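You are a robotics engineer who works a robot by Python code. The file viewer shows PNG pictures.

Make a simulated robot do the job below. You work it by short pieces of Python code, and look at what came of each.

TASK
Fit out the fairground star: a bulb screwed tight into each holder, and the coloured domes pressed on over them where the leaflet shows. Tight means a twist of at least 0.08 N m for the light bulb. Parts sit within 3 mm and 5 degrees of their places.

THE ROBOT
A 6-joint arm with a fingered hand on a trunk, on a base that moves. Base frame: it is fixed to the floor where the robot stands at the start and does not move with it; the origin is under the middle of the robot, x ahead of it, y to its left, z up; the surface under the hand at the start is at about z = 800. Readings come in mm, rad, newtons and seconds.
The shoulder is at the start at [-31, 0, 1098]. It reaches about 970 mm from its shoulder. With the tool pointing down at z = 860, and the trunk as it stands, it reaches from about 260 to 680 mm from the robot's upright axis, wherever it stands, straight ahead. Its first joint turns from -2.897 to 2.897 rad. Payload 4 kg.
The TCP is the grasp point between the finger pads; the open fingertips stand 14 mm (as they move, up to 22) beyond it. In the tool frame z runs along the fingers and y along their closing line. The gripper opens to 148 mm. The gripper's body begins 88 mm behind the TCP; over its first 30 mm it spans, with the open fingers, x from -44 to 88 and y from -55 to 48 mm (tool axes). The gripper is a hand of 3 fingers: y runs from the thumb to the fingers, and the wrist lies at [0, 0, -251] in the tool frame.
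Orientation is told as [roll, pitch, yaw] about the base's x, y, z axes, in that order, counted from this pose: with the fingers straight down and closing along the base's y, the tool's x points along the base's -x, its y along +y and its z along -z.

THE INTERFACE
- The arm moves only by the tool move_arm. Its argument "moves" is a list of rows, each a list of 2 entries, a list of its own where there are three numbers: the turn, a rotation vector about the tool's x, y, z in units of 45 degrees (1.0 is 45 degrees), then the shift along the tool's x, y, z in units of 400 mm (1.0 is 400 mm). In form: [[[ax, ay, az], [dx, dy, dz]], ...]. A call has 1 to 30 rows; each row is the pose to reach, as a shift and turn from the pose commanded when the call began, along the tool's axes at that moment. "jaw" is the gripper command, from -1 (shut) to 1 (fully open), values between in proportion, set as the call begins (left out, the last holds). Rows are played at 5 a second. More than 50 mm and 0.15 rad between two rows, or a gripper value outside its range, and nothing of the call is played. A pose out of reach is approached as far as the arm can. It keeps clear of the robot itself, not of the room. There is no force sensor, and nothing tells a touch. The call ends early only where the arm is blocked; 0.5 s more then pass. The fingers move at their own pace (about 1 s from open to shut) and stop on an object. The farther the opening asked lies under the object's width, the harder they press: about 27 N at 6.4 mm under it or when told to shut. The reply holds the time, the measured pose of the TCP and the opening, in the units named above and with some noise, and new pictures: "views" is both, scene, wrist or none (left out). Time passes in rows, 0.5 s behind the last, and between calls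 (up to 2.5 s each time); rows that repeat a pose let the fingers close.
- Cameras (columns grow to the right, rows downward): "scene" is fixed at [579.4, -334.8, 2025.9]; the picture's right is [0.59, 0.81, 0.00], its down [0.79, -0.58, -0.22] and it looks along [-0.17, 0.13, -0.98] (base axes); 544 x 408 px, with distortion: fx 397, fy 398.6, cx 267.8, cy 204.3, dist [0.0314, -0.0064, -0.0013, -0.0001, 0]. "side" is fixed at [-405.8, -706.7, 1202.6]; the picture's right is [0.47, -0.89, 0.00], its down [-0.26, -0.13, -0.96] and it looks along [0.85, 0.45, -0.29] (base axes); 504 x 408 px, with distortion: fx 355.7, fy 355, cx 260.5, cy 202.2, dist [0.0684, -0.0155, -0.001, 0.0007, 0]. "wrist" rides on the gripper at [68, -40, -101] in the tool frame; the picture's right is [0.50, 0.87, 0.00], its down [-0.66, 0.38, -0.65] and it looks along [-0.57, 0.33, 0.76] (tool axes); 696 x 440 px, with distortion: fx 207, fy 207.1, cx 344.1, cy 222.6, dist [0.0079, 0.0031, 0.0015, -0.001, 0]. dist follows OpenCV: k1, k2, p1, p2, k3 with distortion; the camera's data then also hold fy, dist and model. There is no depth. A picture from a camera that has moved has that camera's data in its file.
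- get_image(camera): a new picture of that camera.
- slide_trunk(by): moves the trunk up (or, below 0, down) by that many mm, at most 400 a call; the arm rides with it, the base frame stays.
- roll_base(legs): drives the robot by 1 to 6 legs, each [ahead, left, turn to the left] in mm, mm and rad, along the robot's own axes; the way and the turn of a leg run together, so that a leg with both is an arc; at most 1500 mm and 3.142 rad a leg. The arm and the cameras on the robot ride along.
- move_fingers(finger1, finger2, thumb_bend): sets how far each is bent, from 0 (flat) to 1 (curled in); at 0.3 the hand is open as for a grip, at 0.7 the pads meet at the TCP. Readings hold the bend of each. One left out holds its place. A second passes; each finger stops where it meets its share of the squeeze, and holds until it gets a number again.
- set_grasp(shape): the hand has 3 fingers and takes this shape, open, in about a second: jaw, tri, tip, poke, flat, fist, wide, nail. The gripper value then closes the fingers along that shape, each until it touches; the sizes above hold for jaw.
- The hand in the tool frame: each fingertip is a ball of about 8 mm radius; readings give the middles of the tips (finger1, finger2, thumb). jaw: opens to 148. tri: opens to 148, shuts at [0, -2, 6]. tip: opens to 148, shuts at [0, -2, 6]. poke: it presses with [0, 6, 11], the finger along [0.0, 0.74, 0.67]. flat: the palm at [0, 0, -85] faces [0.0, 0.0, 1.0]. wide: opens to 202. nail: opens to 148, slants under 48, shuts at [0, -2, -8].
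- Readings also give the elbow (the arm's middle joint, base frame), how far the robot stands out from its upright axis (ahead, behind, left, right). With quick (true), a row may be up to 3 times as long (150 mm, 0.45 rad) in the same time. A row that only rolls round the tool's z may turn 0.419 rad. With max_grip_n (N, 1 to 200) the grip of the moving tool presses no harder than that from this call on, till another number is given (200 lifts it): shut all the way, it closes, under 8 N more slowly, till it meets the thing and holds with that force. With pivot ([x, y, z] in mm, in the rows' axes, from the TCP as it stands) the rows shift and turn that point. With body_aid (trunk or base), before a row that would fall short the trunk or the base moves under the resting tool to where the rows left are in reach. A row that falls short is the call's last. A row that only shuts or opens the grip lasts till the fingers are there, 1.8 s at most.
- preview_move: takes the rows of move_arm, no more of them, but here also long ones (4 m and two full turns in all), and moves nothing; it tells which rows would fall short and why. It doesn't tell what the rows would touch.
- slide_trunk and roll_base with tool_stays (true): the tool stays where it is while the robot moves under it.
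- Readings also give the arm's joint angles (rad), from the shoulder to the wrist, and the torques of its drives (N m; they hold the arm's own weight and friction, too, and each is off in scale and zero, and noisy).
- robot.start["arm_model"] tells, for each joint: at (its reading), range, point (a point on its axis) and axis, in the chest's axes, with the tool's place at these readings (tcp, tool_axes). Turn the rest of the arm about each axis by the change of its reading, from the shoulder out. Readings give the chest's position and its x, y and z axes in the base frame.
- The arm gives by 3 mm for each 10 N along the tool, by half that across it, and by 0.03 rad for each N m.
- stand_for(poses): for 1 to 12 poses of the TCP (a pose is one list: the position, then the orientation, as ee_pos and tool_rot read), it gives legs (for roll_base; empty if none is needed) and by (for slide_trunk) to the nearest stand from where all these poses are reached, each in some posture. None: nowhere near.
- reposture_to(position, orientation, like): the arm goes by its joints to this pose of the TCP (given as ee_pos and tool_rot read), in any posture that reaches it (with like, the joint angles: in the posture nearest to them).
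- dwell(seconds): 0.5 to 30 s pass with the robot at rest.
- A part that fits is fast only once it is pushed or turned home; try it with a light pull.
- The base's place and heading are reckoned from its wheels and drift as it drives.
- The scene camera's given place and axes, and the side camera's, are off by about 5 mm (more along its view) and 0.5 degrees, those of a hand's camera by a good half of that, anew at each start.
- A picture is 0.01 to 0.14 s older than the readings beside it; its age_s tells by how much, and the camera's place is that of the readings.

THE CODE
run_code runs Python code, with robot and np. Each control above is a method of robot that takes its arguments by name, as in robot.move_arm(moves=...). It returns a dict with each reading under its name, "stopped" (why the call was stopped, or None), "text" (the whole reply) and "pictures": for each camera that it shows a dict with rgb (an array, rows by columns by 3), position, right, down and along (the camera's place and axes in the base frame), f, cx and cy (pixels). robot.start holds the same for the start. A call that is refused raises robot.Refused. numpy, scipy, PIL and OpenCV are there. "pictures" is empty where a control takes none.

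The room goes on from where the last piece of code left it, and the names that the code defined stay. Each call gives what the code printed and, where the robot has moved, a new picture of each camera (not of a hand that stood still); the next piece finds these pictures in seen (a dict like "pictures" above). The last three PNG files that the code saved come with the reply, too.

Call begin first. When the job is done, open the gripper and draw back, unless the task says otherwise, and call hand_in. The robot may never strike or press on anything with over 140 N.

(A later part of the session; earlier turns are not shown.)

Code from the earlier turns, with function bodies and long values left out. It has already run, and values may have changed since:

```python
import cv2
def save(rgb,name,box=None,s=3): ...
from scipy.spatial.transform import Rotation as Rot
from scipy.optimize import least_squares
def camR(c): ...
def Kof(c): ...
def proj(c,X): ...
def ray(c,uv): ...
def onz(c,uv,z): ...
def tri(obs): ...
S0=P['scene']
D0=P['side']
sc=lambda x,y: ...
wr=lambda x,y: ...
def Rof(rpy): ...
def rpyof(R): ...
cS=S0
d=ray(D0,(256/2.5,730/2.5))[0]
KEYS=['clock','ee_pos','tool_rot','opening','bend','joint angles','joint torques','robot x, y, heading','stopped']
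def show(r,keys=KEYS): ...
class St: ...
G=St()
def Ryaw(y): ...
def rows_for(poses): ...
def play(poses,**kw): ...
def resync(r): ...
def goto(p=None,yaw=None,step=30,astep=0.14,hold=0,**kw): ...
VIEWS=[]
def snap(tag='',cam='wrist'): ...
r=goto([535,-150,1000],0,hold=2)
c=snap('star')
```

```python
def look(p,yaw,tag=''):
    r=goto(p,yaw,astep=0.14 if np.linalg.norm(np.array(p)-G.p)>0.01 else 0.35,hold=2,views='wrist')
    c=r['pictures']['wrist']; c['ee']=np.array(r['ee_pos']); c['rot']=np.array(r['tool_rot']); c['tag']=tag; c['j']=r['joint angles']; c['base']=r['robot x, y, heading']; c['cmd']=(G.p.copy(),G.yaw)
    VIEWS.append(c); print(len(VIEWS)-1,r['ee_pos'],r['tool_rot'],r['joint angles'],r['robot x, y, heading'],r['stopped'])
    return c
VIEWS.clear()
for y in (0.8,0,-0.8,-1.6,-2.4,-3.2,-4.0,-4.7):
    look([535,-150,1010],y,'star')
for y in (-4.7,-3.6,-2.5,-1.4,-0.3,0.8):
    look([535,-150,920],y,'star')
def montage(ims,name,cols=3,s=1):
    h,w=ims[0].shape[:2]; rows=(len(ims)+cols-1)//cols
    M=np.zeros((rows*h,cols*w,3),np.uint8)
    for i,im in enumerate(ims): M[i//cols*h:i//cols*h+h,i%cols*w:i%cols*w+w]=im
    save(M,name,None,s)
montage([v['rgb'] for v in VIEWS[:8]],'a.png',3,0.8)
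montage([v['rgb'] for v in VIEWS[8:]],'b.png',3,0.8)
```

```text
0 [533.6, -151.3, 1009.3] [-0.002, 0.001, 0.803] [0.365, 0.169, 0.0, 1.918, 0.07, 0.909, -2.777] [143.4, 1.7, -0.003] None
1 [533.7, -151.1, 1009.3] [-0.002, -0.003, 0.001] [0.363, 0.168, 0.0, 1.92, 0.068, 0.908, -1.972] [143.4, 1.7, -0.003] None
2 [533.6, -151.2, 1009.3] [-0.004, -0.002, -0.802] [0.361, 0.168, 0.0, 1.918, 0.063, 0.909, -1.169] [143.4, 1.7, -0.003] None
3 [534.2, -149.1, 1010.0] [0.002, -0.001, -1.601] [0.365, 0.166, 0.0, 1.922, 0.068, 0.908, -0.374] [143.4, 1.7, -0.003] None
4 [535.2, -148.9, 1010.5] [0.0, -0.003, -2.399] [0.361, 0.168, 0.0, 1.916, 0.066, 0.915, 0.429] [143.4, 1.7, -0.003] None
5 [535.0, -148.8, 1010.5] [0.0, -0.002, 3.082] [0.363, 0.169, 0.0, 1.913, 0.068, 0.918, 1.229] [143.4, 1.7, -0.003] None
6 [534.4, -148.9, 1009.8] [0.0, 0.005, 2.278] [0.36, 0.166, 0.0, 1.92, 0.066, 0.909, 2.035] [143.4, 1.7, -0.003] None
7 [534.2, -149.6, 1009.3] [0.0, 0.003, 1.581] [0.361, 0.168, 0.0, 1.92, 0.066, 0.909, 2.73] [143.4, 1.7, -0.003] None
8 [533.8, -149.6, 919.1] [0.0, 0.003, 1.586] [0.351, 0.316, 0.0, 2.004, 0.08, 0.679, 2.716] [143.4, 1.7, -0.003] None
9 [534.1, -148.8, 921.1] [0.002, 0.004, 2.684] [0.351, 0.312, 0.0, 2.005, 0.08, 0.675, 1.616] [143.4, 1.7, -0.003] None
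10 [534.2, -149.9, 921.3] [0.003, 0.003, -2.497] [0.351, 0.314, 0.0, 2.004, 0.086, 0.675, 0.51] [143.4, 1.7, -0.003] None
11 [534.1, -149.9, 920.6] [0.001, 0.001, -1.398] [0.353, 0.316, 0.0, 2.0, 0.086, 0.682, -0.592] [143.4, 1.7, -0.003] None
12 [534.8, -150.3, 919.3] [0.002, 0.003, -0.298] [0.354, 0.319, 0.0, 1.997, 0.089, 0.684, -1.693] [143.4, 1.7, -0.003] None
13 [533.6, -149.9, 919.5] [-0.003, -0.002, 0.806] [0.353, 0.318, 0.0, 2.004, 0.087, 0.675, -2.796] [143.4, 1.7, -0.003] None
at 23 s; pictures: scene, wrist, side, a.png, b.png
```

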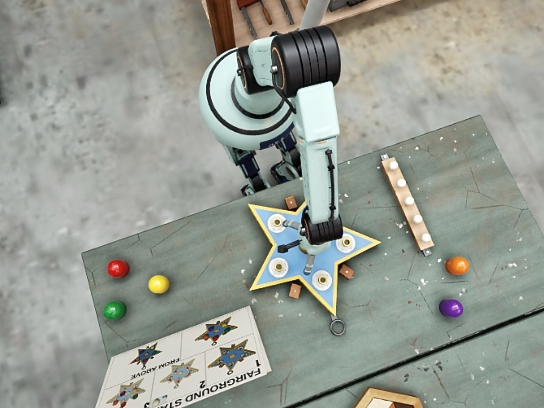

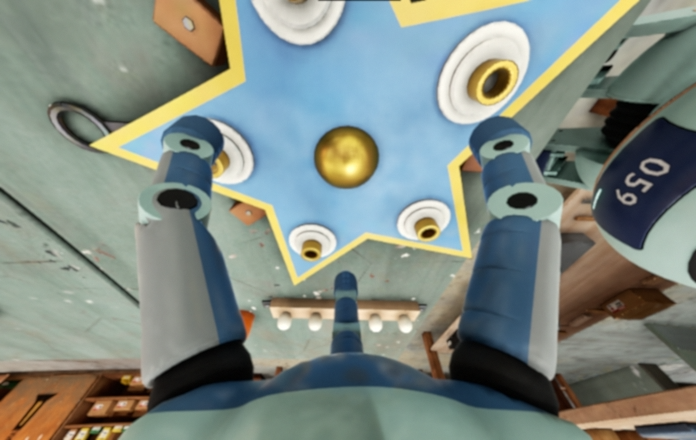

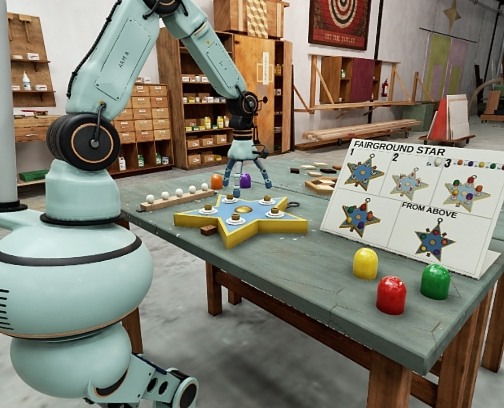

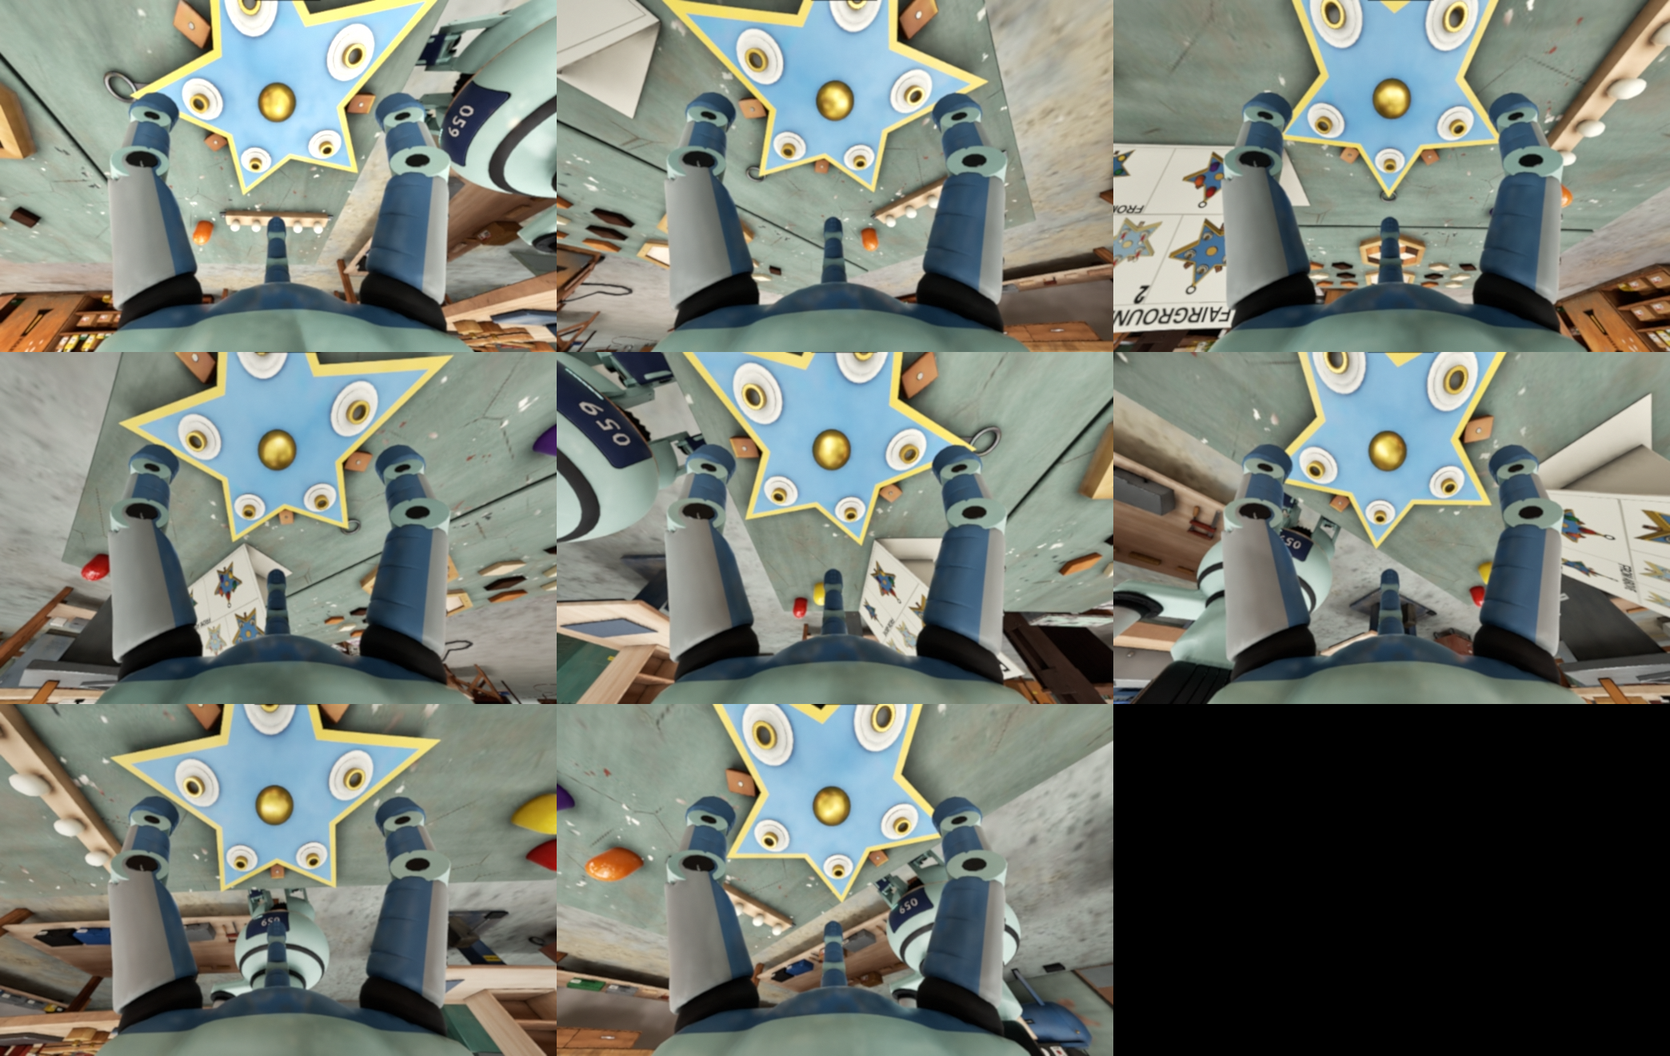

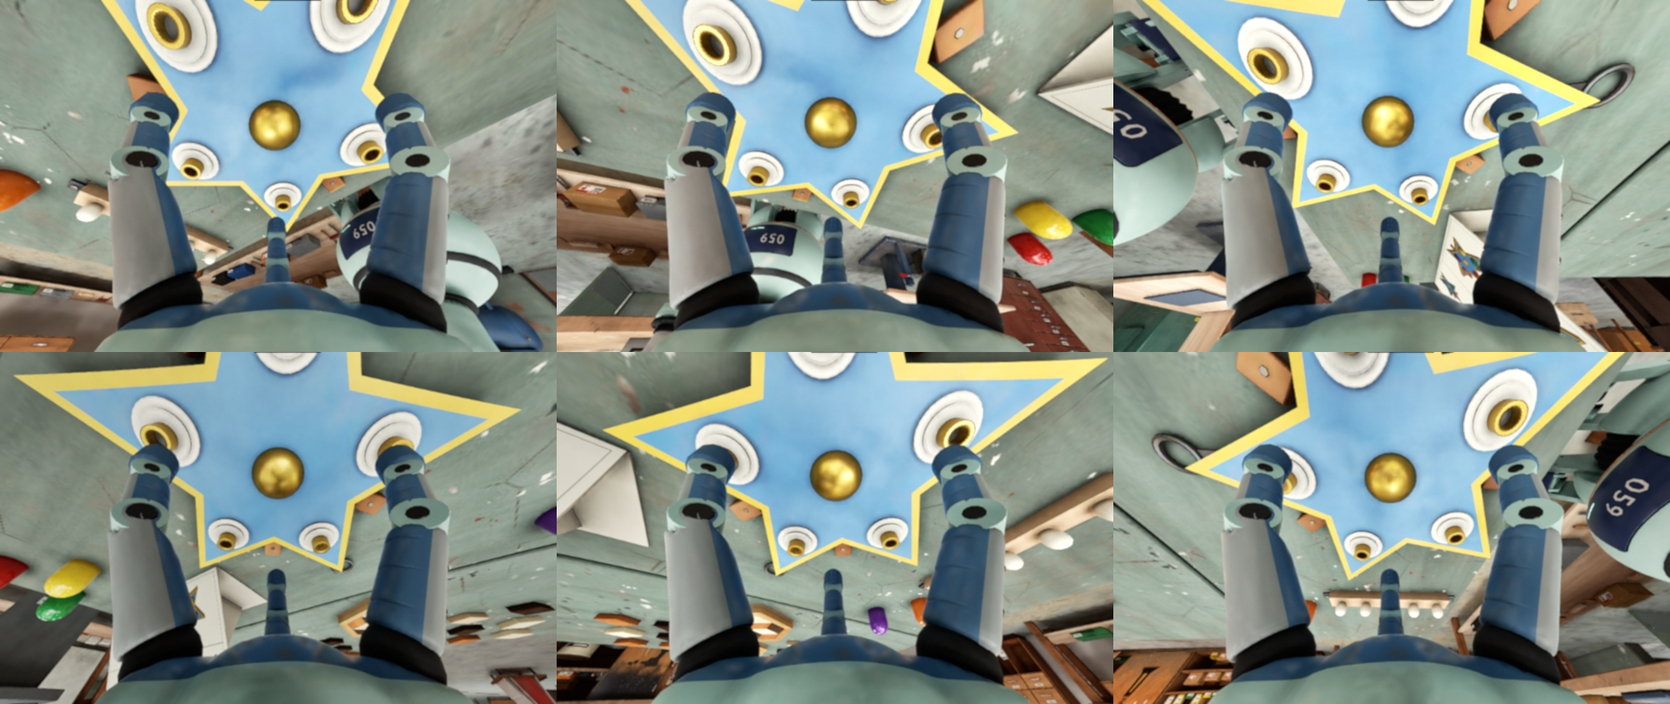

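```python
from scipy.ndimage import map_coordinates, gaussian_filter
ts=[];Rs=[]
for v in VIEWS:
    Rt=Rof(v['rot']); ts.append(Rt.T@(v['position']-v['ee'])); Rs.append(camR(v)@Rt)
print(np.mean(ts,0),np.std(ts,0))
TN=np.mean(ts,0); RN=Rot.from_matrix(np.array(Rs)).mean().as_matrix(); print(RN.round(4).tolist())
def toolpose(v):
    Rt=RN.T@camR(v); Rt=Rt.T   # camR = RN @ Rt.T
    return v['position']-Rt@TN, Rt
def fix(v,cal):
    p,Rt=toolpose(v)
    c=dict(v); c['position']=p+Rt@(TN+cal[:3]); Rc=Rot.from_rotvec(cal[3:6]).as_matrix()@RN@Rt.T
    c['right'],c['down'],c['along']=Rc
    return c
# hand mask
st=np.array([v['rgb'] for v in VIEWS],float)
MASK=np.zeros((440,696),np.uint8)
for poly in ([(155,125),(190,108),(228,125),(220,230),(258,345),(258,440),(120,440),(130,195),(152,175)],[(464,125),(500,108),(540,125),(540,175),(570,195),(570,440),(445,440),(450,345),(478,200)],[(328,265),(362,265),(368,360),(326,360)],[(120,380),(345,345),(570,380),(570,440),(120,440)]):
    cv2.fillPoly(MASK,[np.array(poly)],1)
def starpts(s):
    cx,cy,th,z,Ro,Ri=s
    a=th+np.arange(10)*np.pi/5; rr=np.where(np.arange(10)%2==0,Ro,Ri)
    return np.c_[cx+rr*np.cos(a),cy+rr*np.sin(a),np.full(10,z)]
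# initial: from two views
s=np.array([535,-151,np.arctan2(-32,108),838,185,85.]); cal=np.zeros(6)
def draw(c,pts,im=None,sc=2,col=(255,0,0),closed=True):
    if im is None: im=cv2.resize(c['rgb'],None,fx=sc,fy=sc,interpolation=cv2.INTER_CUBIC)
    uv=(proj(c,pts)+0.5)*sc-0.5
    cv2.polylines(im,[(uv*16).astype(np.int32)],closed,col,1,cv2.LINE_AA,4); return im
montage([draw(VIEWS[i],starpts(s)) for i in (1,4,9,12)],'a.png',2,0.6)
```

```text
[  68.3   -39.55 -101.35] [0.9  0.79 0.51]
[[0.4999, 0.8661, -0.0003], [-0.655, 0.3778, -0.6544], [-0.5666, 0.3273, 0.7562]]
at 23 s; pictures: a.png
```

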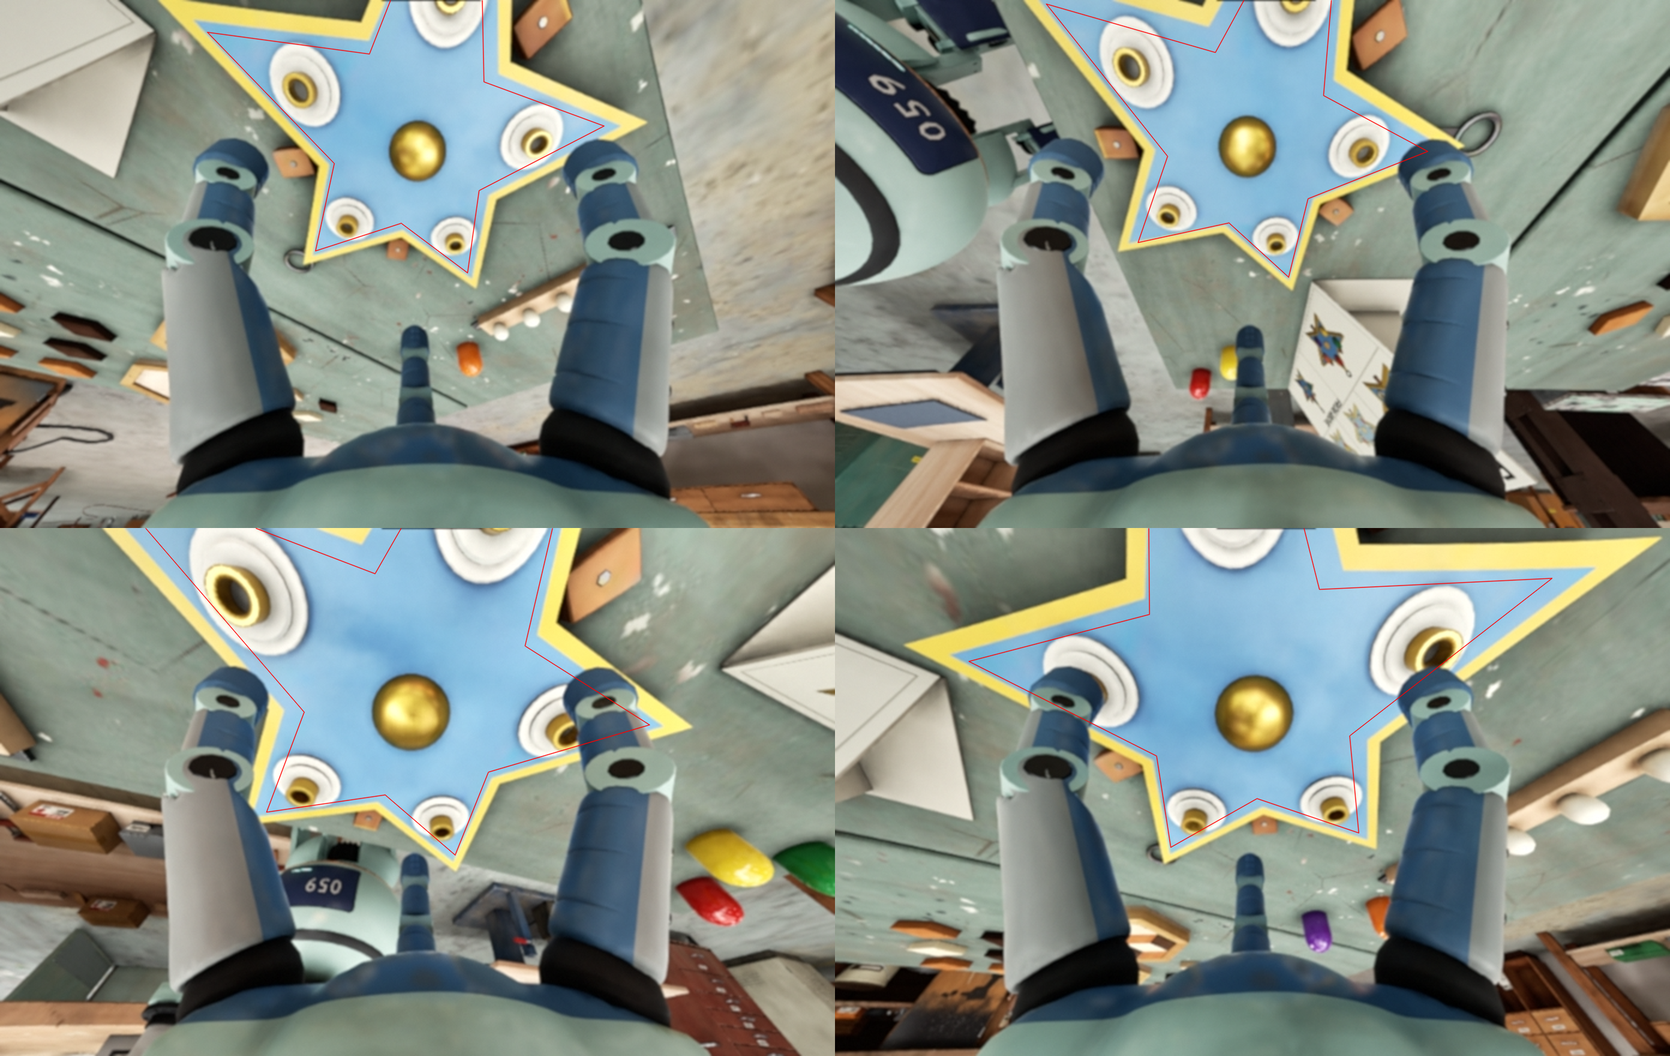

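```python
print(np.array(ts).round(1))
print(np.array([Rot.from_matrix(R@RN.T).as_rotvec()*1000 for R in Rs]).round(1))
def star_edges(c,s,w=6):
    im=c['rgb'].astype(float); f=im[...,0]-im[...,2]  # yellow>0, blue<0
    V=starpts(s); out=[]
    for k in range(10):
        a,b=V[k],V[(k+1)%10]
        t=np.linspace(0.1,0.9,14)[:,None]; X=a+(b-a)*t
        if ((X-c['position'])@camR(c)[2]).min()<30: continue
        uv=proj(c,X); d=(b-a)/np.linalg.norm(b-a); n=np.array([d[1],-d[0],0])
        tu=proj(c,X+d)-uv; tu/=np.linalg.norm(tu,axis=1)[:,None]; nu=np.c_[tu[:,1],-tu[:,0]]
        nu*=np.sign(((proj(c,X+n)-uv)*nu).sum(1))[:,None]
        for u,m in zip(uv,nu):
            if not(8<u[0]<688 and 8<u[1]<432): continue
            ss=np.arange(-w,w+.01,0.25); q=u+ss[:,None]*m
            if q.min()<0 or q[:,0].max()>695 or q[:,1].max()>439: continue
            if MASK[q[:,1].astype(int),q[:,0].astype(int)].any(): continue
            pr=map_coordinates(f,[q[:,1],q[:,0]],order=1)
            g=np.gradient(gaussian_filter(pr,2)); i=g.argmax()
            if i<2 or i>len(ss)-3: continue
            lo=pr[max(0,i-10)];hi=pr[min(len(ss)-1,i+10)]
            if lo>-35 or hi<45: continue
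            dd=0.5*(g[i-1]-g[i+1])/(g[i-1]-2*g[i]+g[i+1])
            out.append((k,*(u+m*(ss[i]+dd*0.25))))
    return np.array(out)
def star_res(c,s,E):
    V=starpts(s); d=ray(c,E[:,1:]); k=E[:,0].astype(int)
    n=np.cross(V[k]-c['position'],V[(k+1)%10]-c['position']); n/=np.linalg.norm(n,axis=1)[:,None]
    return (n*d).sum(1)*207
def fix2(v,cal):
    p,Rt=v['ee'],Rof(v['rot'])
    c=dict(v); c['position']=p+Rt@(TN+cal[:3]); Rc=Rot.from_rotvec(cal[3:6]).as_matrix()@RN@Rt.T
    c['right'],c['down'],c['along']=Rc
    return c
s=np.array([535,-151,np.arctan2(-32,108),838,198,92.])
for F in (fix,fix2):
  x=np.r_[s,np.zeros(6)]
  for w in (12,8,5,4):
    Es=[star_edges(F(v,x[6:]),x[:6],w) for v in VIEWS]
    fun=lambda x: np.concatenate([star_res(F(v,x[6:]),x[:6],E) for v,E in zip(VIEWS,Es)])
    o=least_squares(fun,x,loss='soft_l1',f_scale=0.5,x_scale=[1,1,.01,1,1,1,1,1,1,.01,.01,.01]); x=o.x
  print(F.__name__,x[:6],x[6:9],x[9:]*1000,len(o.fun),o.fun.std(),[round(star_res(F(v,x[6:]),x[:6],E).std(),2) for v,E in zip(VIEWS,Es)])
  if F is fix: X1=x.copy()
  else: X2=x.copy()
```

```text
[[  67.4  -40.2 -101.8]
 [  66.6  -38.5 -100.8]
 [  67.6  -38.  -101.6]
 [  67.7  -39.7 -100.5]
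 [  68.1  -39.8 -101. ]
 [  69.3  -40.1 -101.4]
 [  69.1  -40.3 -101.5]
 [  68.6  -40.7 -101.2]
 [  68.5  -40.1 -101.9]
 [  69.1  -40.  -102.3]
 [  70.2  -39.8 -100.8]
 [  68.   -38.4 -101. ]
 [  68.   -38.8 -102.1]
 [  67.7  -39.4 -101. ]]
[[ 1.8  0.8 -1.1]
 [-1.2  1.1  0.4]
 [ 1.4 -0.5  1.2]
 [-2.1  1.7 -0.2]
 [-1.2 -1.3 -1.8]
 [ 2.3  0.4  0.9]
 [ 0.2 -0.7  2.1]
 [ 0.1  1.4  1.3]
 [ 1.4  0.2 -1.3]
 [-0.3 -0.7  0.2]
 [-2.2 -0.1  0.1]
 [-2.4 -0.   0.7]
 [ 1.7  1.  -0.4]
 [ 0.5 -3.4 -2.1]]
fix [ 534.01 -146.63   -0.11  925.87  196.06   93.4 ] [-10.52 -13.36 -83.56] [   5.58 -129.62  141.05] 1228 0.31858558219238386 [np.float64(0.25), np.float64(0.17), np.float64(0.32), np.float64(0.24), np.float64(0.2), np.float64(0.31), np.float64(0.19), np.float64(0.19), np.float64(0.25), np.float64(0.24), np.float64(0.29), np.float64(0.33), np.float64(0.33), np.float64(0.63)]
fix2 [ 535.97 -147.46   -0.99  787.52  197.09   93.89] [ 9.01 51.34 53.34] [   5.09  453.15 -529.2 ] 1229 0.3531341174023318 [np.float64(0.39), np.float64(0.19), np.float64(0.5), np.float64(0.53), np.float64(0.29), np.float64(0.24), np.float64(0.23), np.float64(0.13), np.float64(0.27), np.float64(0.14), np.float64(0.43), np.float64(0.21), np.float64(0.33), np.float64(0.22)]
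at 23 s; pictures: none, as the robot has not moved
```

```python
from scipy.spatial.transform import Slerp
def gotoR(p,R,step=30,astep=0.12,hold=2,**kw):
    p=np.array(p,float); p0=G.p.copy(); rv=Rot.from_matrix(G.R.T@R).as_rotvec()
    n=max(1,int(np.ceil(max(np.linalg.norm(p-p0)/step,np.linalg.norm(rv)/astep))))
    L=[(p0+(p-p0)*k/n,G.R@Rot.from_rotvec(rv*k/n).as_matrix()) for k in range(1,n+1)]+[(p,R)]*hold
    assert len(L)<=30
    return play(L,**kw)
def rec(r,tag):
    c=r['pictures']['wrist']; c['ee']=np.array(r['ee_pos']); c['rot']=np.array(r['tool_rot']); c['tag']=tag; c['j']=r['joint angles']; c['base']=r['robot x, y, heading']; c['cmd']=(G.p.copy(),G.yaw); c['cmdR']=G.R.copy()
    VIEWS.append(c); print(len(VIEWS)-1,r['ee_pos'],r['tool_rot'],r['joint angles'],r['robot x, y, heading'],r['stopped']); return c
goto([535,-150,990],-0.5)
for rp in ([0.4,0,-0.5],[0,0.4,-0.5],[-0.4,0,-0.5],[0,-0.35,-0.5]):
    r=gotoR([535,-150,990],Rof(rp),views='wrist'); rec(r,'tilt')
    if r['stopped']: break
gotoR([535,-150,990],Ryaw(-0.5)); G.yaw=-0.5
for p in ([440,-150,990],[470,-60,990],[600,-60,990],[620,-200,990]):
    look(p,-0.5,'star')
```

```text
14 [535.7, -148.5, 991.0] [0.396, -0.001, -0.497] [0.586, 0.232, 0.0, 1.976, 0.609, 0.939, -2.059] [143.4, 1.7, -0.003] None
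15 [533.5, -147.5, 991.9] [-0.003, 0.397, -0.504] [0.384, 0.44, 0.0, 1.599, 0.101, 1.354, -1.503] [143.3, 1.7, -0.003] None
16 [534.1, -149.3, 990.3] [-0.401, -0.001, -0.495] [0.141, 0.276, 0.0, 1.871, -0.415, 1.026, -0.969] [143.4, 1.7, -0.003] None
17 [534.1, -148.9, 988.8] [-0.001, -0.346, -0.495] [0.323, 0.038, 0.0, 2.232, -0.031, 0.382, -1.361] [143.4, 1.7, -0.003] None
18 [438.8, -147.5, 990.8] [-0.001, 0.0, -0.498] [0.456, 0.002, 0.0, 2.232, 0.094, 0.77, -1.595] [143.4, 1.7, -0.003] None
19 [469.2, -61.0, 988.3] [-0.006, 0.0, -0.499] [0.175, 0.003, 0.0, 2.22, 0.033, 0.768, -1.272] [143.4, 1.7, -0.003] None
20 [599.9, -57.5, 991.1] [-0.004, 0.002, -0.499] [0.124, 0.286, 0.0, 1.778, 0.021, 0.925, -1.211] [143.3, 1.7, -0.003] None
21 [619.7, -198.1, 987.1] [-0.002, 0.0, -0.496] [0.389, 0.428, 0.0, 1.571, 0.068, 1.002, -1.497] [143.4, 1.8, -0.003] None
at 39 s; pictures: scene, wrist, side
```

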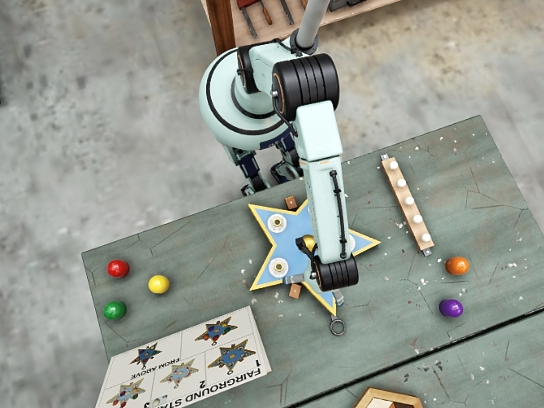

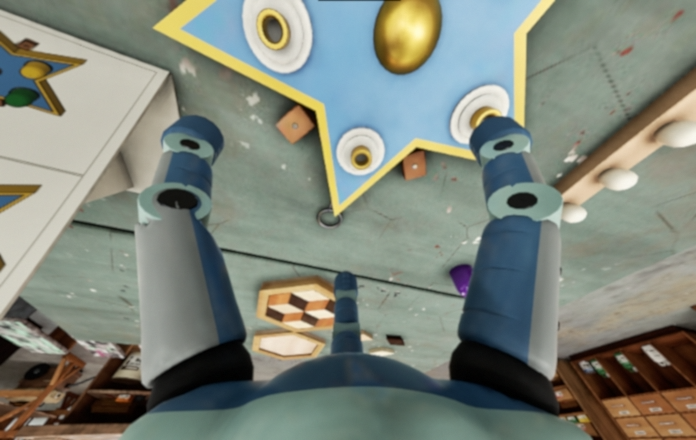

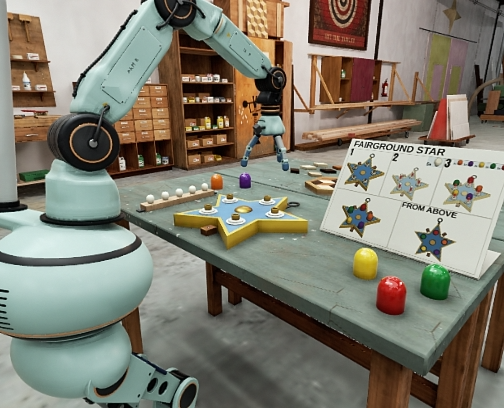

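```python
for F in (fix,fix2):
  x=np.r_[535,-147,np.arctan2(-32,108),840,196,93.4,np.zeros(6)]
  for w in (10,8,5,4):
    Es=[star_edges(F(v,x[6:]),x[:6],w) for v in VIEWS]
    fun=lambda x: np.concatenate([star_res(F(v,x[6:]),x[:6],E) for v,E in zip(VIEWS,Es)]+[x[6:9]/3,x[9:]/0.005])
    o=least_squares(fun,x,loss='soft_l1',f_scale=0.5,x_scale=[1,1,.01,1,1,1,1,1,1,.01,.01,.01]); x=o.x
  print(F.__name__,x[:6],x[2]*57.3,x[6:9],x[9:]*1000,len(o.fun),o.fun.std(),np.array([star_res(F(v,x[6:]),x[:6],E).std() for v,E in zip(VIEWS,Es)]))
  if F is fix: X1=x.copy()
  else: X2=x.copy()
def shiftcam(c,d):
    c=dict(c); R=camR(c); c['position']=c['position']+d[:3]
    if len(d)>3: c['right'],c['down'],c['along']=R@Rot.from_rotvec(d[3:]).as_matrix().T
    return c
for i,v in enumerate(VIEWS):
    c=fix(v,X1[6:]); E=star_edges(c,X1[:6],4)
    o=least_squares(lambda d: star_res(shiftcam(c,d),X1[:6],E),np.zeros(3),loss='soft_l1',f_scale=0.3)
    o2=least_squares(lambda d: star_res(shiftcam(c,d),X1[:6],E),np.zeros(6),loss='soft_l1',f_scale=0.3)
    print(i,'vis',o.x,round(o.fun.std(),2),'6dof',o2.x[:3],o2.x[3:]*1000,round(o2.fun.std(),2),'ee-cam',v['ee']-toolpose(v)[0],'cam-cmd',toolpose(v)[0]-v['cmd'][0])
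```

```text
fix [ 534.78 -146.52   -0.29  838.54  197.62   94.26] -16.782031311537068 [-1.62 -2.1   1.65] [ 4.3  -7.95 -0.7 ] 1933 0.3375336357929616 [0.29 0.22 0.38 0.33 0.22 0.29 0.22 0.2  0.28 0.13 0.34 0.22 0.33 0.79 0.21 0.14 0.2  0.46 0.18 0.28 0.23 0.29]
fix2 [ 533.98 -146.87   -0.3   841.7   196.47   93.61] -16.978099203339262 [-1.44 -0.57 -0.04] [ 3.88 -1.72 -1.05] 1917 0.4531628909154263 [0.51 0.4  0.76 0.41 0.25 0.36 0.22 0.18 0.22 0.27 0.73 0.21 0.1  0.21 0.54 0.37 0.18 0.33 0.45 0.58 0.7  0.34]
0 vis [0.58 0.29 0.27] 0.09 6dof [-0.06  0.96  0.58] [-2.41 -2.21  0.17] 0.07 ee-cam [-1.2  -0.34 -0.55] cam-cmd [-0.2  -0.96 -0.15]
1 vis [-0.09  0.24  0.86] 0.16 6dof [-0.19  1.57  1.15] [-3.38  0.23 -2.65] 0.06 ee-cam [-1.63 -0.83  0.61] cam-cmd [ 0.33 -0.27 -1.31]
2 vis [-0.16  0.79 -0.04] 0.14 6dof [0.59 0.74 0.31] [-0.45  2.79  1.62] 0.07 ee-cam [-1.81 -0.59 -0.34] cam-cmd [ 0.41 -0.61 -0.36]
3 vis [0.56 0.01 0.54] 0.15 6dof [1.25 0.26 0.75] [-1.31  2.93  1.58] 0.06 ee-cam [0.43 0.49 0.96] cam-cmd [-1.23  0.41 -0.96]
4 vis [-0.01 -0.43  0.22] 0.1 6dof [ 1.65 -1.58  0.51] [ 3.68  4.64 -1.93] 0.06 ee-cam [ 0.09 -0.14  0.44] cam-cmd [0.11 1.24 0.06]
5 vis [-0.09 -0.65 -0.65] 0.13 6dof [-1.09 -1.44 -0.05] [ 2.36 -3.9  -1.32] 0.07 ee-cam [-0.83 -0.45 -0.27] cam-cmd [0.83 1.65 0.77]
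6 vis [0.16 0.47 0.32] 0.09 6dof [-0.49 -0.41  0.5 ] [ 2.4  -2.16 -1.16] 0.07 ee-cam [-1.05  0.23 -0.13] cam-cmd [ 0.45  0.87 -0.07]
7 vis [-0.36  0.09  0.31] 0.08 6dof [-1.01  0.6   0.64] [-1.96 -1.97 -0.71] 0.06 ee-cam [-1.32  0.21  0.15] cam-cmd [ 0.52  0.19 -0.85]
8 vis [0.44 0.05 0.28] 0.17 6dof [-0.9   0.78  0.4 ] [-2.31 -4.69 -0.42] 0.07 ee-cam [-0.47  0.08 -0.66] cam-cmd [-0.73  0.32 -0.24]
9 vis [-0.69 -0.03 -1.55] 0.13 6dof [-1.14 -0.9  -1.25] [ 3.13 -2.25 -1.26] 0.06 ee-cam [-0.97  0.06 -0.93] cam-cmd [0.07 1.14 2.03]
10 vis [-0.01 -0.6   0.07] 0.11 6dof [ 0.45 -0.87  0.09] [1.29 2.17 0.27] 0.06 ee-cam [-1.5  -1.59  0.71] cam-cmd [0.7  1.69 0.59]
11 vis [-0.26  0.14  0.21] 0.17 6dof [1.23 0.77 0.57] [-1.38  5.63 -2.26] 0.06 ee-cam [-1.03 -0.12  0.57] cam-cmd [0.13 0.22 0.03]
12 vis [-0.22 -0.21 -0.75] 0.11 6dof [ 0.17  0.57 -0.28] [-3.44  2.37 -0.38] 0.06 ee-cam [-0.67 -0.55 -0.86] cam-cmd [0.47 0.25 0.16]
13 vis [ 1.44 -0.16 -0.26] 0.17 6dof [0.67 0.65 0.3 ] [-4.35 -3.61  0.2 ] 0.07 ee-cam [ 0.11 -0.75  0.29] cam-cmd [-1.51  0.85 -0.79]
14 vis [-0.01  0.    1.12] 0.07 6dof [-0.06  1.01  1.29] [-3.08  0.09 -1.11] 0.05 ee-cam [1.05 1.21 1.36] cam-cmd [-0.35  0.29 -0.36]
15 vis [-0.2  -0.04  0.22] 0.12 6dof [0.84 0.49 0.49] [-1.98  3.14  1.46] 0.06 ee-cam [-1.47  0.98  1.36] cam-cmd [-0.03  1.52  0.54]
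16 vis [-0.26  0.12 -0.45] 0.11 6dof [ 0.63  0.69 -0.26] [-2.08  3.26  0.48] 0.06 ee-cam [-1.92 -0.16  0.33] cam-cmd [ 1.02  0.86 -0.03]
17 vis [-0.83  0.77 -0.42] 0.07 6dof [-1.02  1.22 -0.56] [-1.54 -0.77 -0.21] 0.06 ee-cam [-1.39  0.42 -1.08] cam-cmd [ 0.49  0.68 -0.12]
18 vis [ 0.22 -0.17  0.22] 0.08 6dof [ 0.29 -0.    0.32] [-0.29  0.37 -0.69] 0.07 ee-cam [-0.01  0.08  0.97] cam-cmd [-1.19  2.42 -0.17]
19 vis [-0.48 -0.01 -0.3 ] 0.08 6dof [ 0.   -0.14  0.13] [0.53 2.12 0.16] 0.06 ee-cam [-0.77 -1.71 -0.61] cam-cmd [-0.03  0.71 -1.09]
20 vis [ 0.11 -0.29  0.55] 0.1 6dof [1.18 0.55 0.4 ] [-2.96  3.65 -0.58] 0.06 ee-cam [-0.67  0.44 -0.34] cam-cmd [0.57 2.06 1.44]
21 vis [-0.63  0.14  0.15] 0.1 6dof [0.   1.59 0.74] [-4.93  2.75 -1.65] 0.05 ee-cam [-1.65  0.17  0.54] cam-cmd [ 1.35  1.73 -3.44]
at 39 s; pictures: none, as the robot has not moved
```

```python
def mkcam(v,p,Rt,cal):
    c=dict(v); c['position']=p+Rt@(TN+cal[:3]); c['right'],c['down'],c['along']=Rot.from_rotvec(cal[3:6]).as_matrix()@RN@Rt.T
    c['tp']=p; c['tR']=Rt
    return c
def meanpose(v):
    p,Rt=toolpose(v); R2=Rof(v['rot'])
    return (p+v['ee'])/2, Rot.from_rotvec(Rot.from_matrix(R2@Rt.T).as_rotvec()/2).as_matrix()@Rt
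Es=[star_edges(fix(v,X1[6:]),X1[:6],4) for v in VIEWS]
MP=[meanpose(v) for v in VIEWS]; NV=len(VIEWS)
def cams(x):
    d=x[12:].reshape(-1,6)
    return [mkcam(v,mp[0]+dd[:3],Rot.from_rotvec(dd[3:]).as_matrix()@mp[1],x[6:12]) for v,mp,dd in zip(VIEWS,MP,d)]
def fun(x):
    d=x[12:].reshape(-1,6)
    return np.concatenate([star_res(c,x[:6],E)/0.1 for c,E in zip(cams(x),Es)]+[x[6:9]/3,x[9:12]/0.005,(d/[.5,.5,.5,.0015,.0015,.0015]).ravel()])
x=np.r_[X1,np.zeros(6*NV)]
o=least_squares(fun,x,x_scale=[1,1,.01,1,1,1,1,1,1,.01,.01,.01]+[1,1,1,.01,.01,.01]*NV); x=o.x
cov=np.linalg.inv(o.jac.T@o.jac); sd=np.sqrt(np.diag(cov))
print(x[:6],x[6:9],x[9:12]*1000); print(sd[:6],sd[6:9],sd[9:12]*1000)
d=x[12:].reshape(-1,6); print(d.std(0)*[1,1,1,1e3,1e3,1e3])
CS=cams(x); STAR=x[:6].copy(); CAL=x[6:12].copy()
print('vs ee',np.array([c['tp']-c['ee'] for c in CS]).std(0),np.array([c['tp']-c['ee'] for c in CS]).mean(0),'vs cam',np.array([c['tp']-toolpose(v)[0] for c,v in zip(CS,VIEWS)]).std(0),'vs cmd',np.array([c['tp']-c['cmd'][0] for c in CS]).std(0))
def circ(cx,cy,z,r,n=48):
    a=np.arange(n)*2*np.pi/n; return np.c_[cx+r*np.cos(a),cy+r*np.sin(a),np.full(n,z)]
def ortho(c,cx,cy,z,half=40,res=0.2):
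    g=np.arange(-half,half+res/2,res); Y,X=np.meshgrid(-g,-g)  # up = +x, left=+y
    uv=proj(c,np.c_[X.ravel()+cx,Y.ravel()+cy,np.full(X.size,z)]).reshape(len(g),len(g),2).astype(np.float32)
    return cv2.remap(c['rgb'],uv[...,0],uv[...,1],cv2.INTER_CUBIC)
def holders(s,R=112): 
    a=s[2]+np.arange(5)*2*np.pi/5; return np.c_[s[0]+R*np.cos(a),s[1]+R*np.sin(a)]
print(holders(STAR))
save(VIEWS[13]['rgb'],'a.png',(420,10,560,140),8)
save(VIEWS[13]['rgb'],'b.png',(280,190,460,270),8)
```

```text
[ 534.42 -146.64   -0.29  840.84  197.04   94.  ] [-1.96 -1.03 -0.27] [ 1.94 -5.03 -0.11]
[0.12 0.12 0.   0.71 0.37 0.18] [0.19 0.18 0.68] [0.34 1.05 1.21]
[0.4  0.41 0.33 0.94 1.07 1.12]
vs ee [0.61 0.62 0.48] [ 0.42  0.07 -0.06] vs cam [0.5  0.44 0.49] vs cmd [0.51 0.7  0.89]
[[ 641.62 -179.09]
 [ 598.41  -54.72]
 [ 466.77  -57.38]
 [ 428.62 -183.4 ]
 [ 536.68 -258.62]]
at 39 s; pictures: a.png, b.png
```

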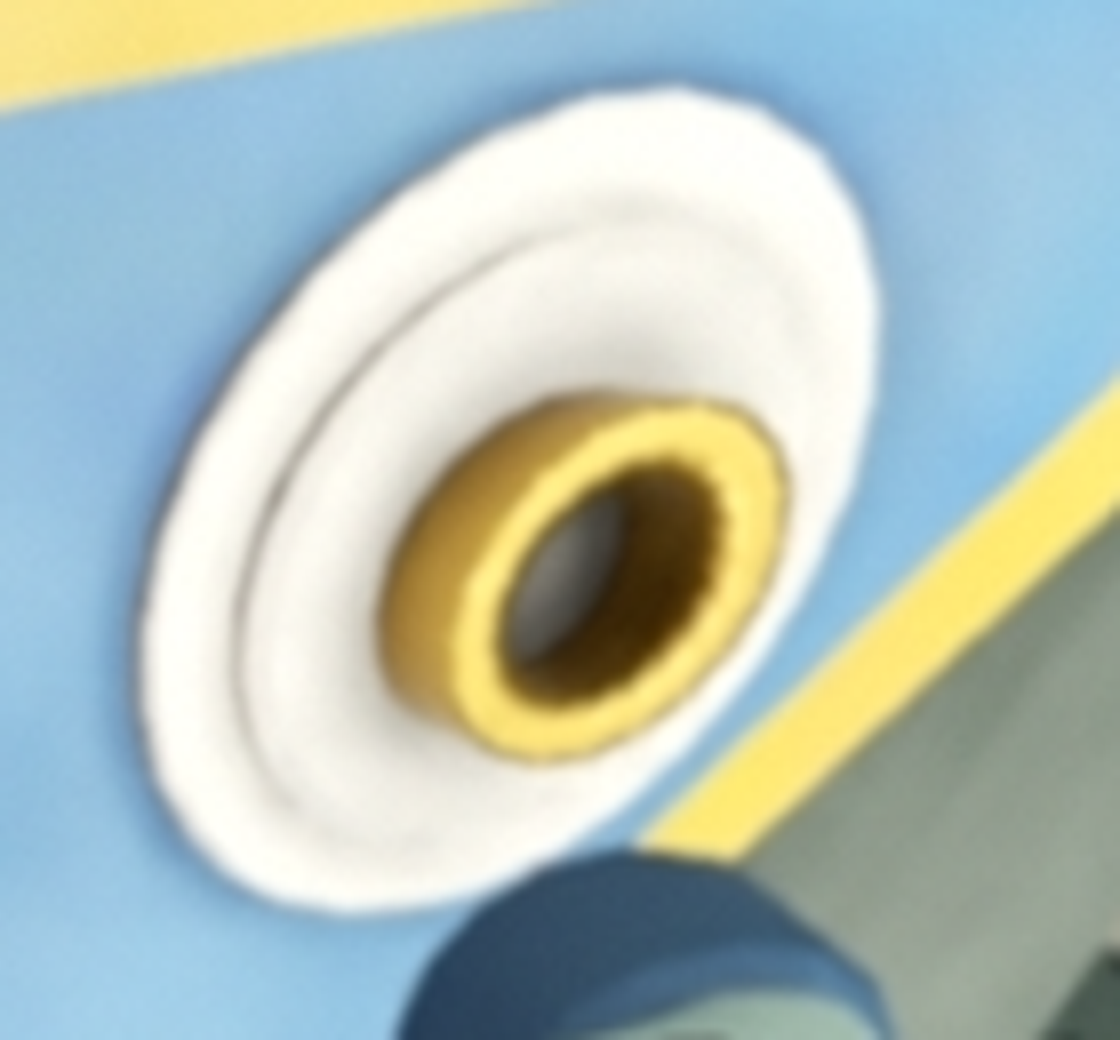

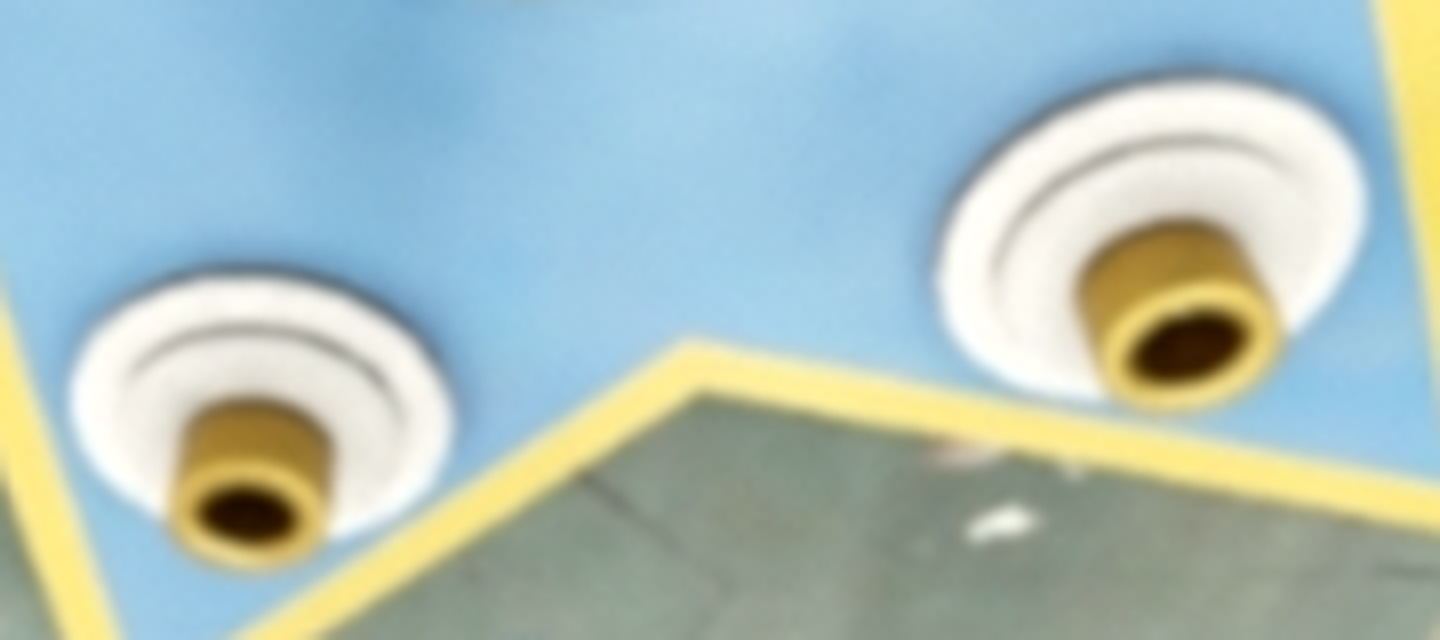

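```python
def curve_edges(c,X,Nrm,f,w,sign=1,minc=25,mask=True,sig=2):
    """X pts, Nrm outward 3D normals; finds strongest edge (sign: f rises outward)"""
    if ((X-c['position'])@camR(c)[2]).min()<20: return np.zeros((0,2))
    uv=proj(c,X); T=np.gradient(uv,axis=0); T/=np.linalg.norm(T,axis=1)[:,None]; nu=np.c_[T[:,1],-T[:,0]]
    nu*=np.sign(((proj(c,X+Nrm*0.5)-uv)*nu).sum(1))[:,None]
    return img_edges(uv,nu,f,w,sign,minc,mask,sig)
def img_edges(uv,nu,f,w,sign=1,minc=25,mask=True,sig=2):
    out=[]
    for u,m in zip(uv,nu):
        ss=np.arange(-w,w+.01,0.25); q=u+ss[:,None]*m
        if q.min()<1 or q[:,0].max()>f.shape[1]-2 or q[:,1].max()>f.shape[0]-2: continue
        if mask is True and MASK[q[:,1].astype(int),q[:,0].astype(int)].any(): continue
        if isinstance(mask,np.ndarray) and mask[q[:,1].astype(int),q[:,0].astype(int)].any(): continue
        pr=sign*map_coordinates(f,[q[:,1],q[:,0]],order=1)
        g=np.gradient(gaussian_filter(pr,sig)); i=g.argmax()
        if i<2 or i>len(ss)-3: continue
        if pr[min(len(ss)-1,i+8)]-pr[max(0,i-8)]<minc: continue
        dd=0.5*(g[i-1]-g[i+1])/(g[i-1]-2*g[i]+g[i+1]-1e-9)
        out.append(u+m*(ss[i]+dd*0.25))
    return np.array(out).reshape(-1,2)
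def circ_res(c,q,E):
    X=onz(c,E,q[2]); return np.linalg.norm(X[:,:2]-q[:2],axis=1)-q[3]
def fit_circle(cs,q,feat,sign,ws=(5,3,2.5),minc=40):
    q=np.array(q,float)
    for w in ws:
        X=circ(*q,n=32); N=(X-[q[0],q[1],q[2]])/q[3]
        EE=[(c,curve_edges(c,X,N,feat(c['rgb'].astype(float)),w,sign,minc)) for c in cs]
        EE=[(c,E) for c,E in EE if len(E)>=12]
        o=least_squares(lambda q: np.concatenate([circ_res(c,q,E) for c,E in EE]),q,loss='soft_l1',f_scale=0.2); q=o.x
    return q,len(EE),np.median(np.abs(o.fun))
HM=[]
for h in holders(STAR):
    q,n,e=fit_circle(CS,[*h,859,7.5],lambda im:im[...,0],1)
    q2,n2,e2=fit_circle(CS,[*h,843,29],lambda im:im[...,0]-0.7*im[...,2]*0,-1,minc=30)
    print(q,n,round(e,2),'| disc',q2,n2,round(e2,2),np.linalg.norm(q[:2]-STAR[:2]),np.degrees(np.arctan2(q[1]-STAR[1],q[0]-STAR[0])-STAR[2]))
    HM.append(q)
c=CS[13]; im=None
for q in HM:
    for z,rr in ((q[2],q[3]),(q[2],11),(846,11),(846,23),(843,29.5),(843,23)):
        im=draw(c,circ(q[0],q[1],z,rr),im,sc=6)
save(im,'a.png',(420*6,10*6,560*6,140*6),1.3);save(im,'b.png',(280*6,190*6,460*6,270*6),1.3)
```

```text
[ 641.67 -178.93  862.88    7.33] 18 0.37 | disc [ 641.68 -179.17  844.47   29.06] 22 0.13 112.00701144185447 0.08695714237653557
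[598.29 -54.66 863.46   6.93] 18 0.37 | disc [598.47 -54.67 844.5   29.03] 21 0.13 111.97661190633762 72.06687582539949
[466.75 -57.23 863.23   7.41] 18 0.4 | disc [466.76 -57.36 844.49  28.98] 19 0.13 112.13665184557131 143.96263916515602
[ 428.49 -183.37  863.01    7.66] 16 0.34 | disc [ 428.61 -183.41  844.54   28.96] 17 0.12 112.1187333702329 -144.0329811691977
[ 536.44 -258.35  863.23    7.58] 18 0.36 | disc [ 536.71 -258.65  844.48   29.03] 21 0.12 111.73116854075606 -72.12319224984755
at 39 s; pictures: a.png, b.png
```

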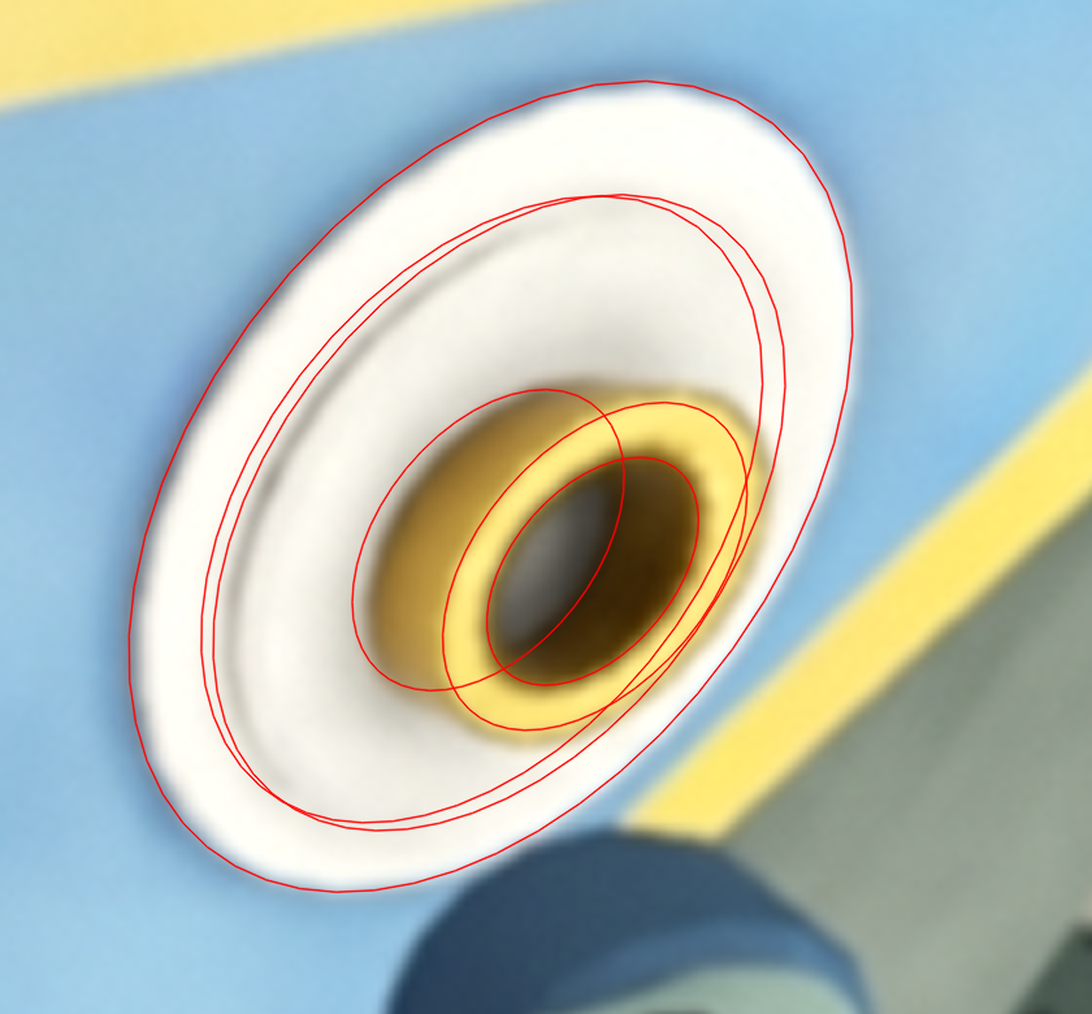

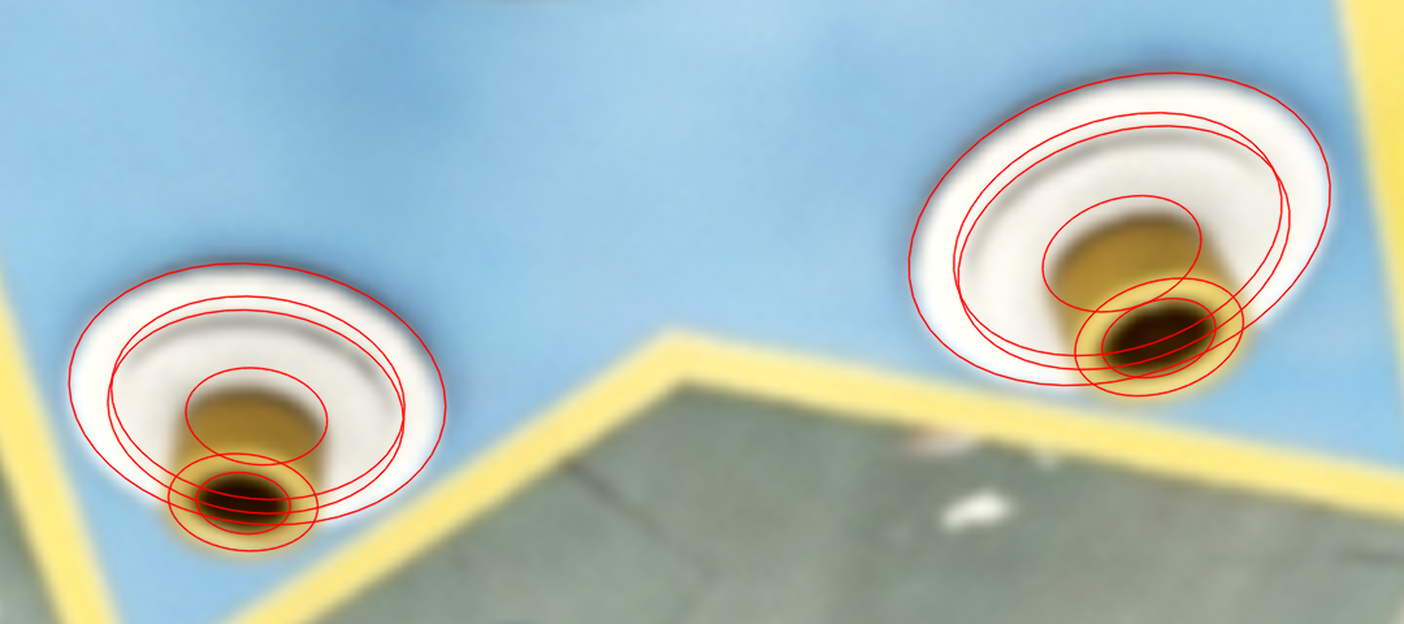

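```python
HXY=holders(STAR)
n0=len(VIEWS)
goto([560,-50,990],0.6)
look([560,130,930],0.75,'rack')
look([660,100,930],0.75,'rack')
look([660,165,900],0.75,'rack')
look([550,195,900],0.75,'rack')
look([550,195,900],-0.8,'rack')
look([550,195,900],-2.4,'rack')
look([660,165,900],-2.4,'rack')
look([660,165,900],-3.9,'rack')
montage([v['rgb'] for v in VIEWS[n0:]],'a.png',3,0.8)
print(n0)
```

```text
22 [554.6, 130.7, 931.3] [-0.001, 0.0, 0.748] [-0.3, 0.325, 0.0, 1.943, -0.07, 0.728, -1.972] [143.4, 1.7, -0.003] None
23 [658.4, 102.3, 929.5] [0.001, 0.0, 0.748] [-0.194, 0.518, 0.0, 1.581, -0.037, 0.89, -2.107] [143.3, 1.7, -0.003] None
24 [656.0, 166.3, 899.0] [-0.001, 0.0, 0.748] [-0.305, 0.602, 0.0, 1.531, -0.061, 0.86, -1.979] [143.4, 1.7, -0.003] None
25 [547.9, 196.1, 901.4] [-0.002, -0.001, 0.748] [-0.436, 0.414, 0.0, 1.908, -0.105, 0.679, -1.808] [143.4, 1.7, -0.003] None
26 [547.6, 195.6, 898.5] [-0.002, -0.004, -0.802] [-0.438, 0.421, 0.0, 1.901, -0.112, 0.684, -0.253] [143.4, 1.7, -0.003] None
27 [549.0, 196.0, 899.8] [-0.001, 0.001, -2.399] [-0.435, 0.421, 0.0, 1.899, -0.105, 0.684, 1.339] [143.4, 1.7, -0.003] None
28 [659.6, 164.3, 901.4] [0.002, -0.003, -2.396] [-0.302, 0.602, 0.0, 1.524, -0.061, 0.869, 1.161] [143.3, 1.7, -0.003] None
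29 [657.9, 166.2, 900.4] [-0.002, -0.003, 2.383] [-0.302, 0.604, 0.0, 1.524, -0.056, 0.867, 2.66] [143.4, 1.7, -0.003] None
22
at 52 s; pictures: scene, wrist, side, a.png
```

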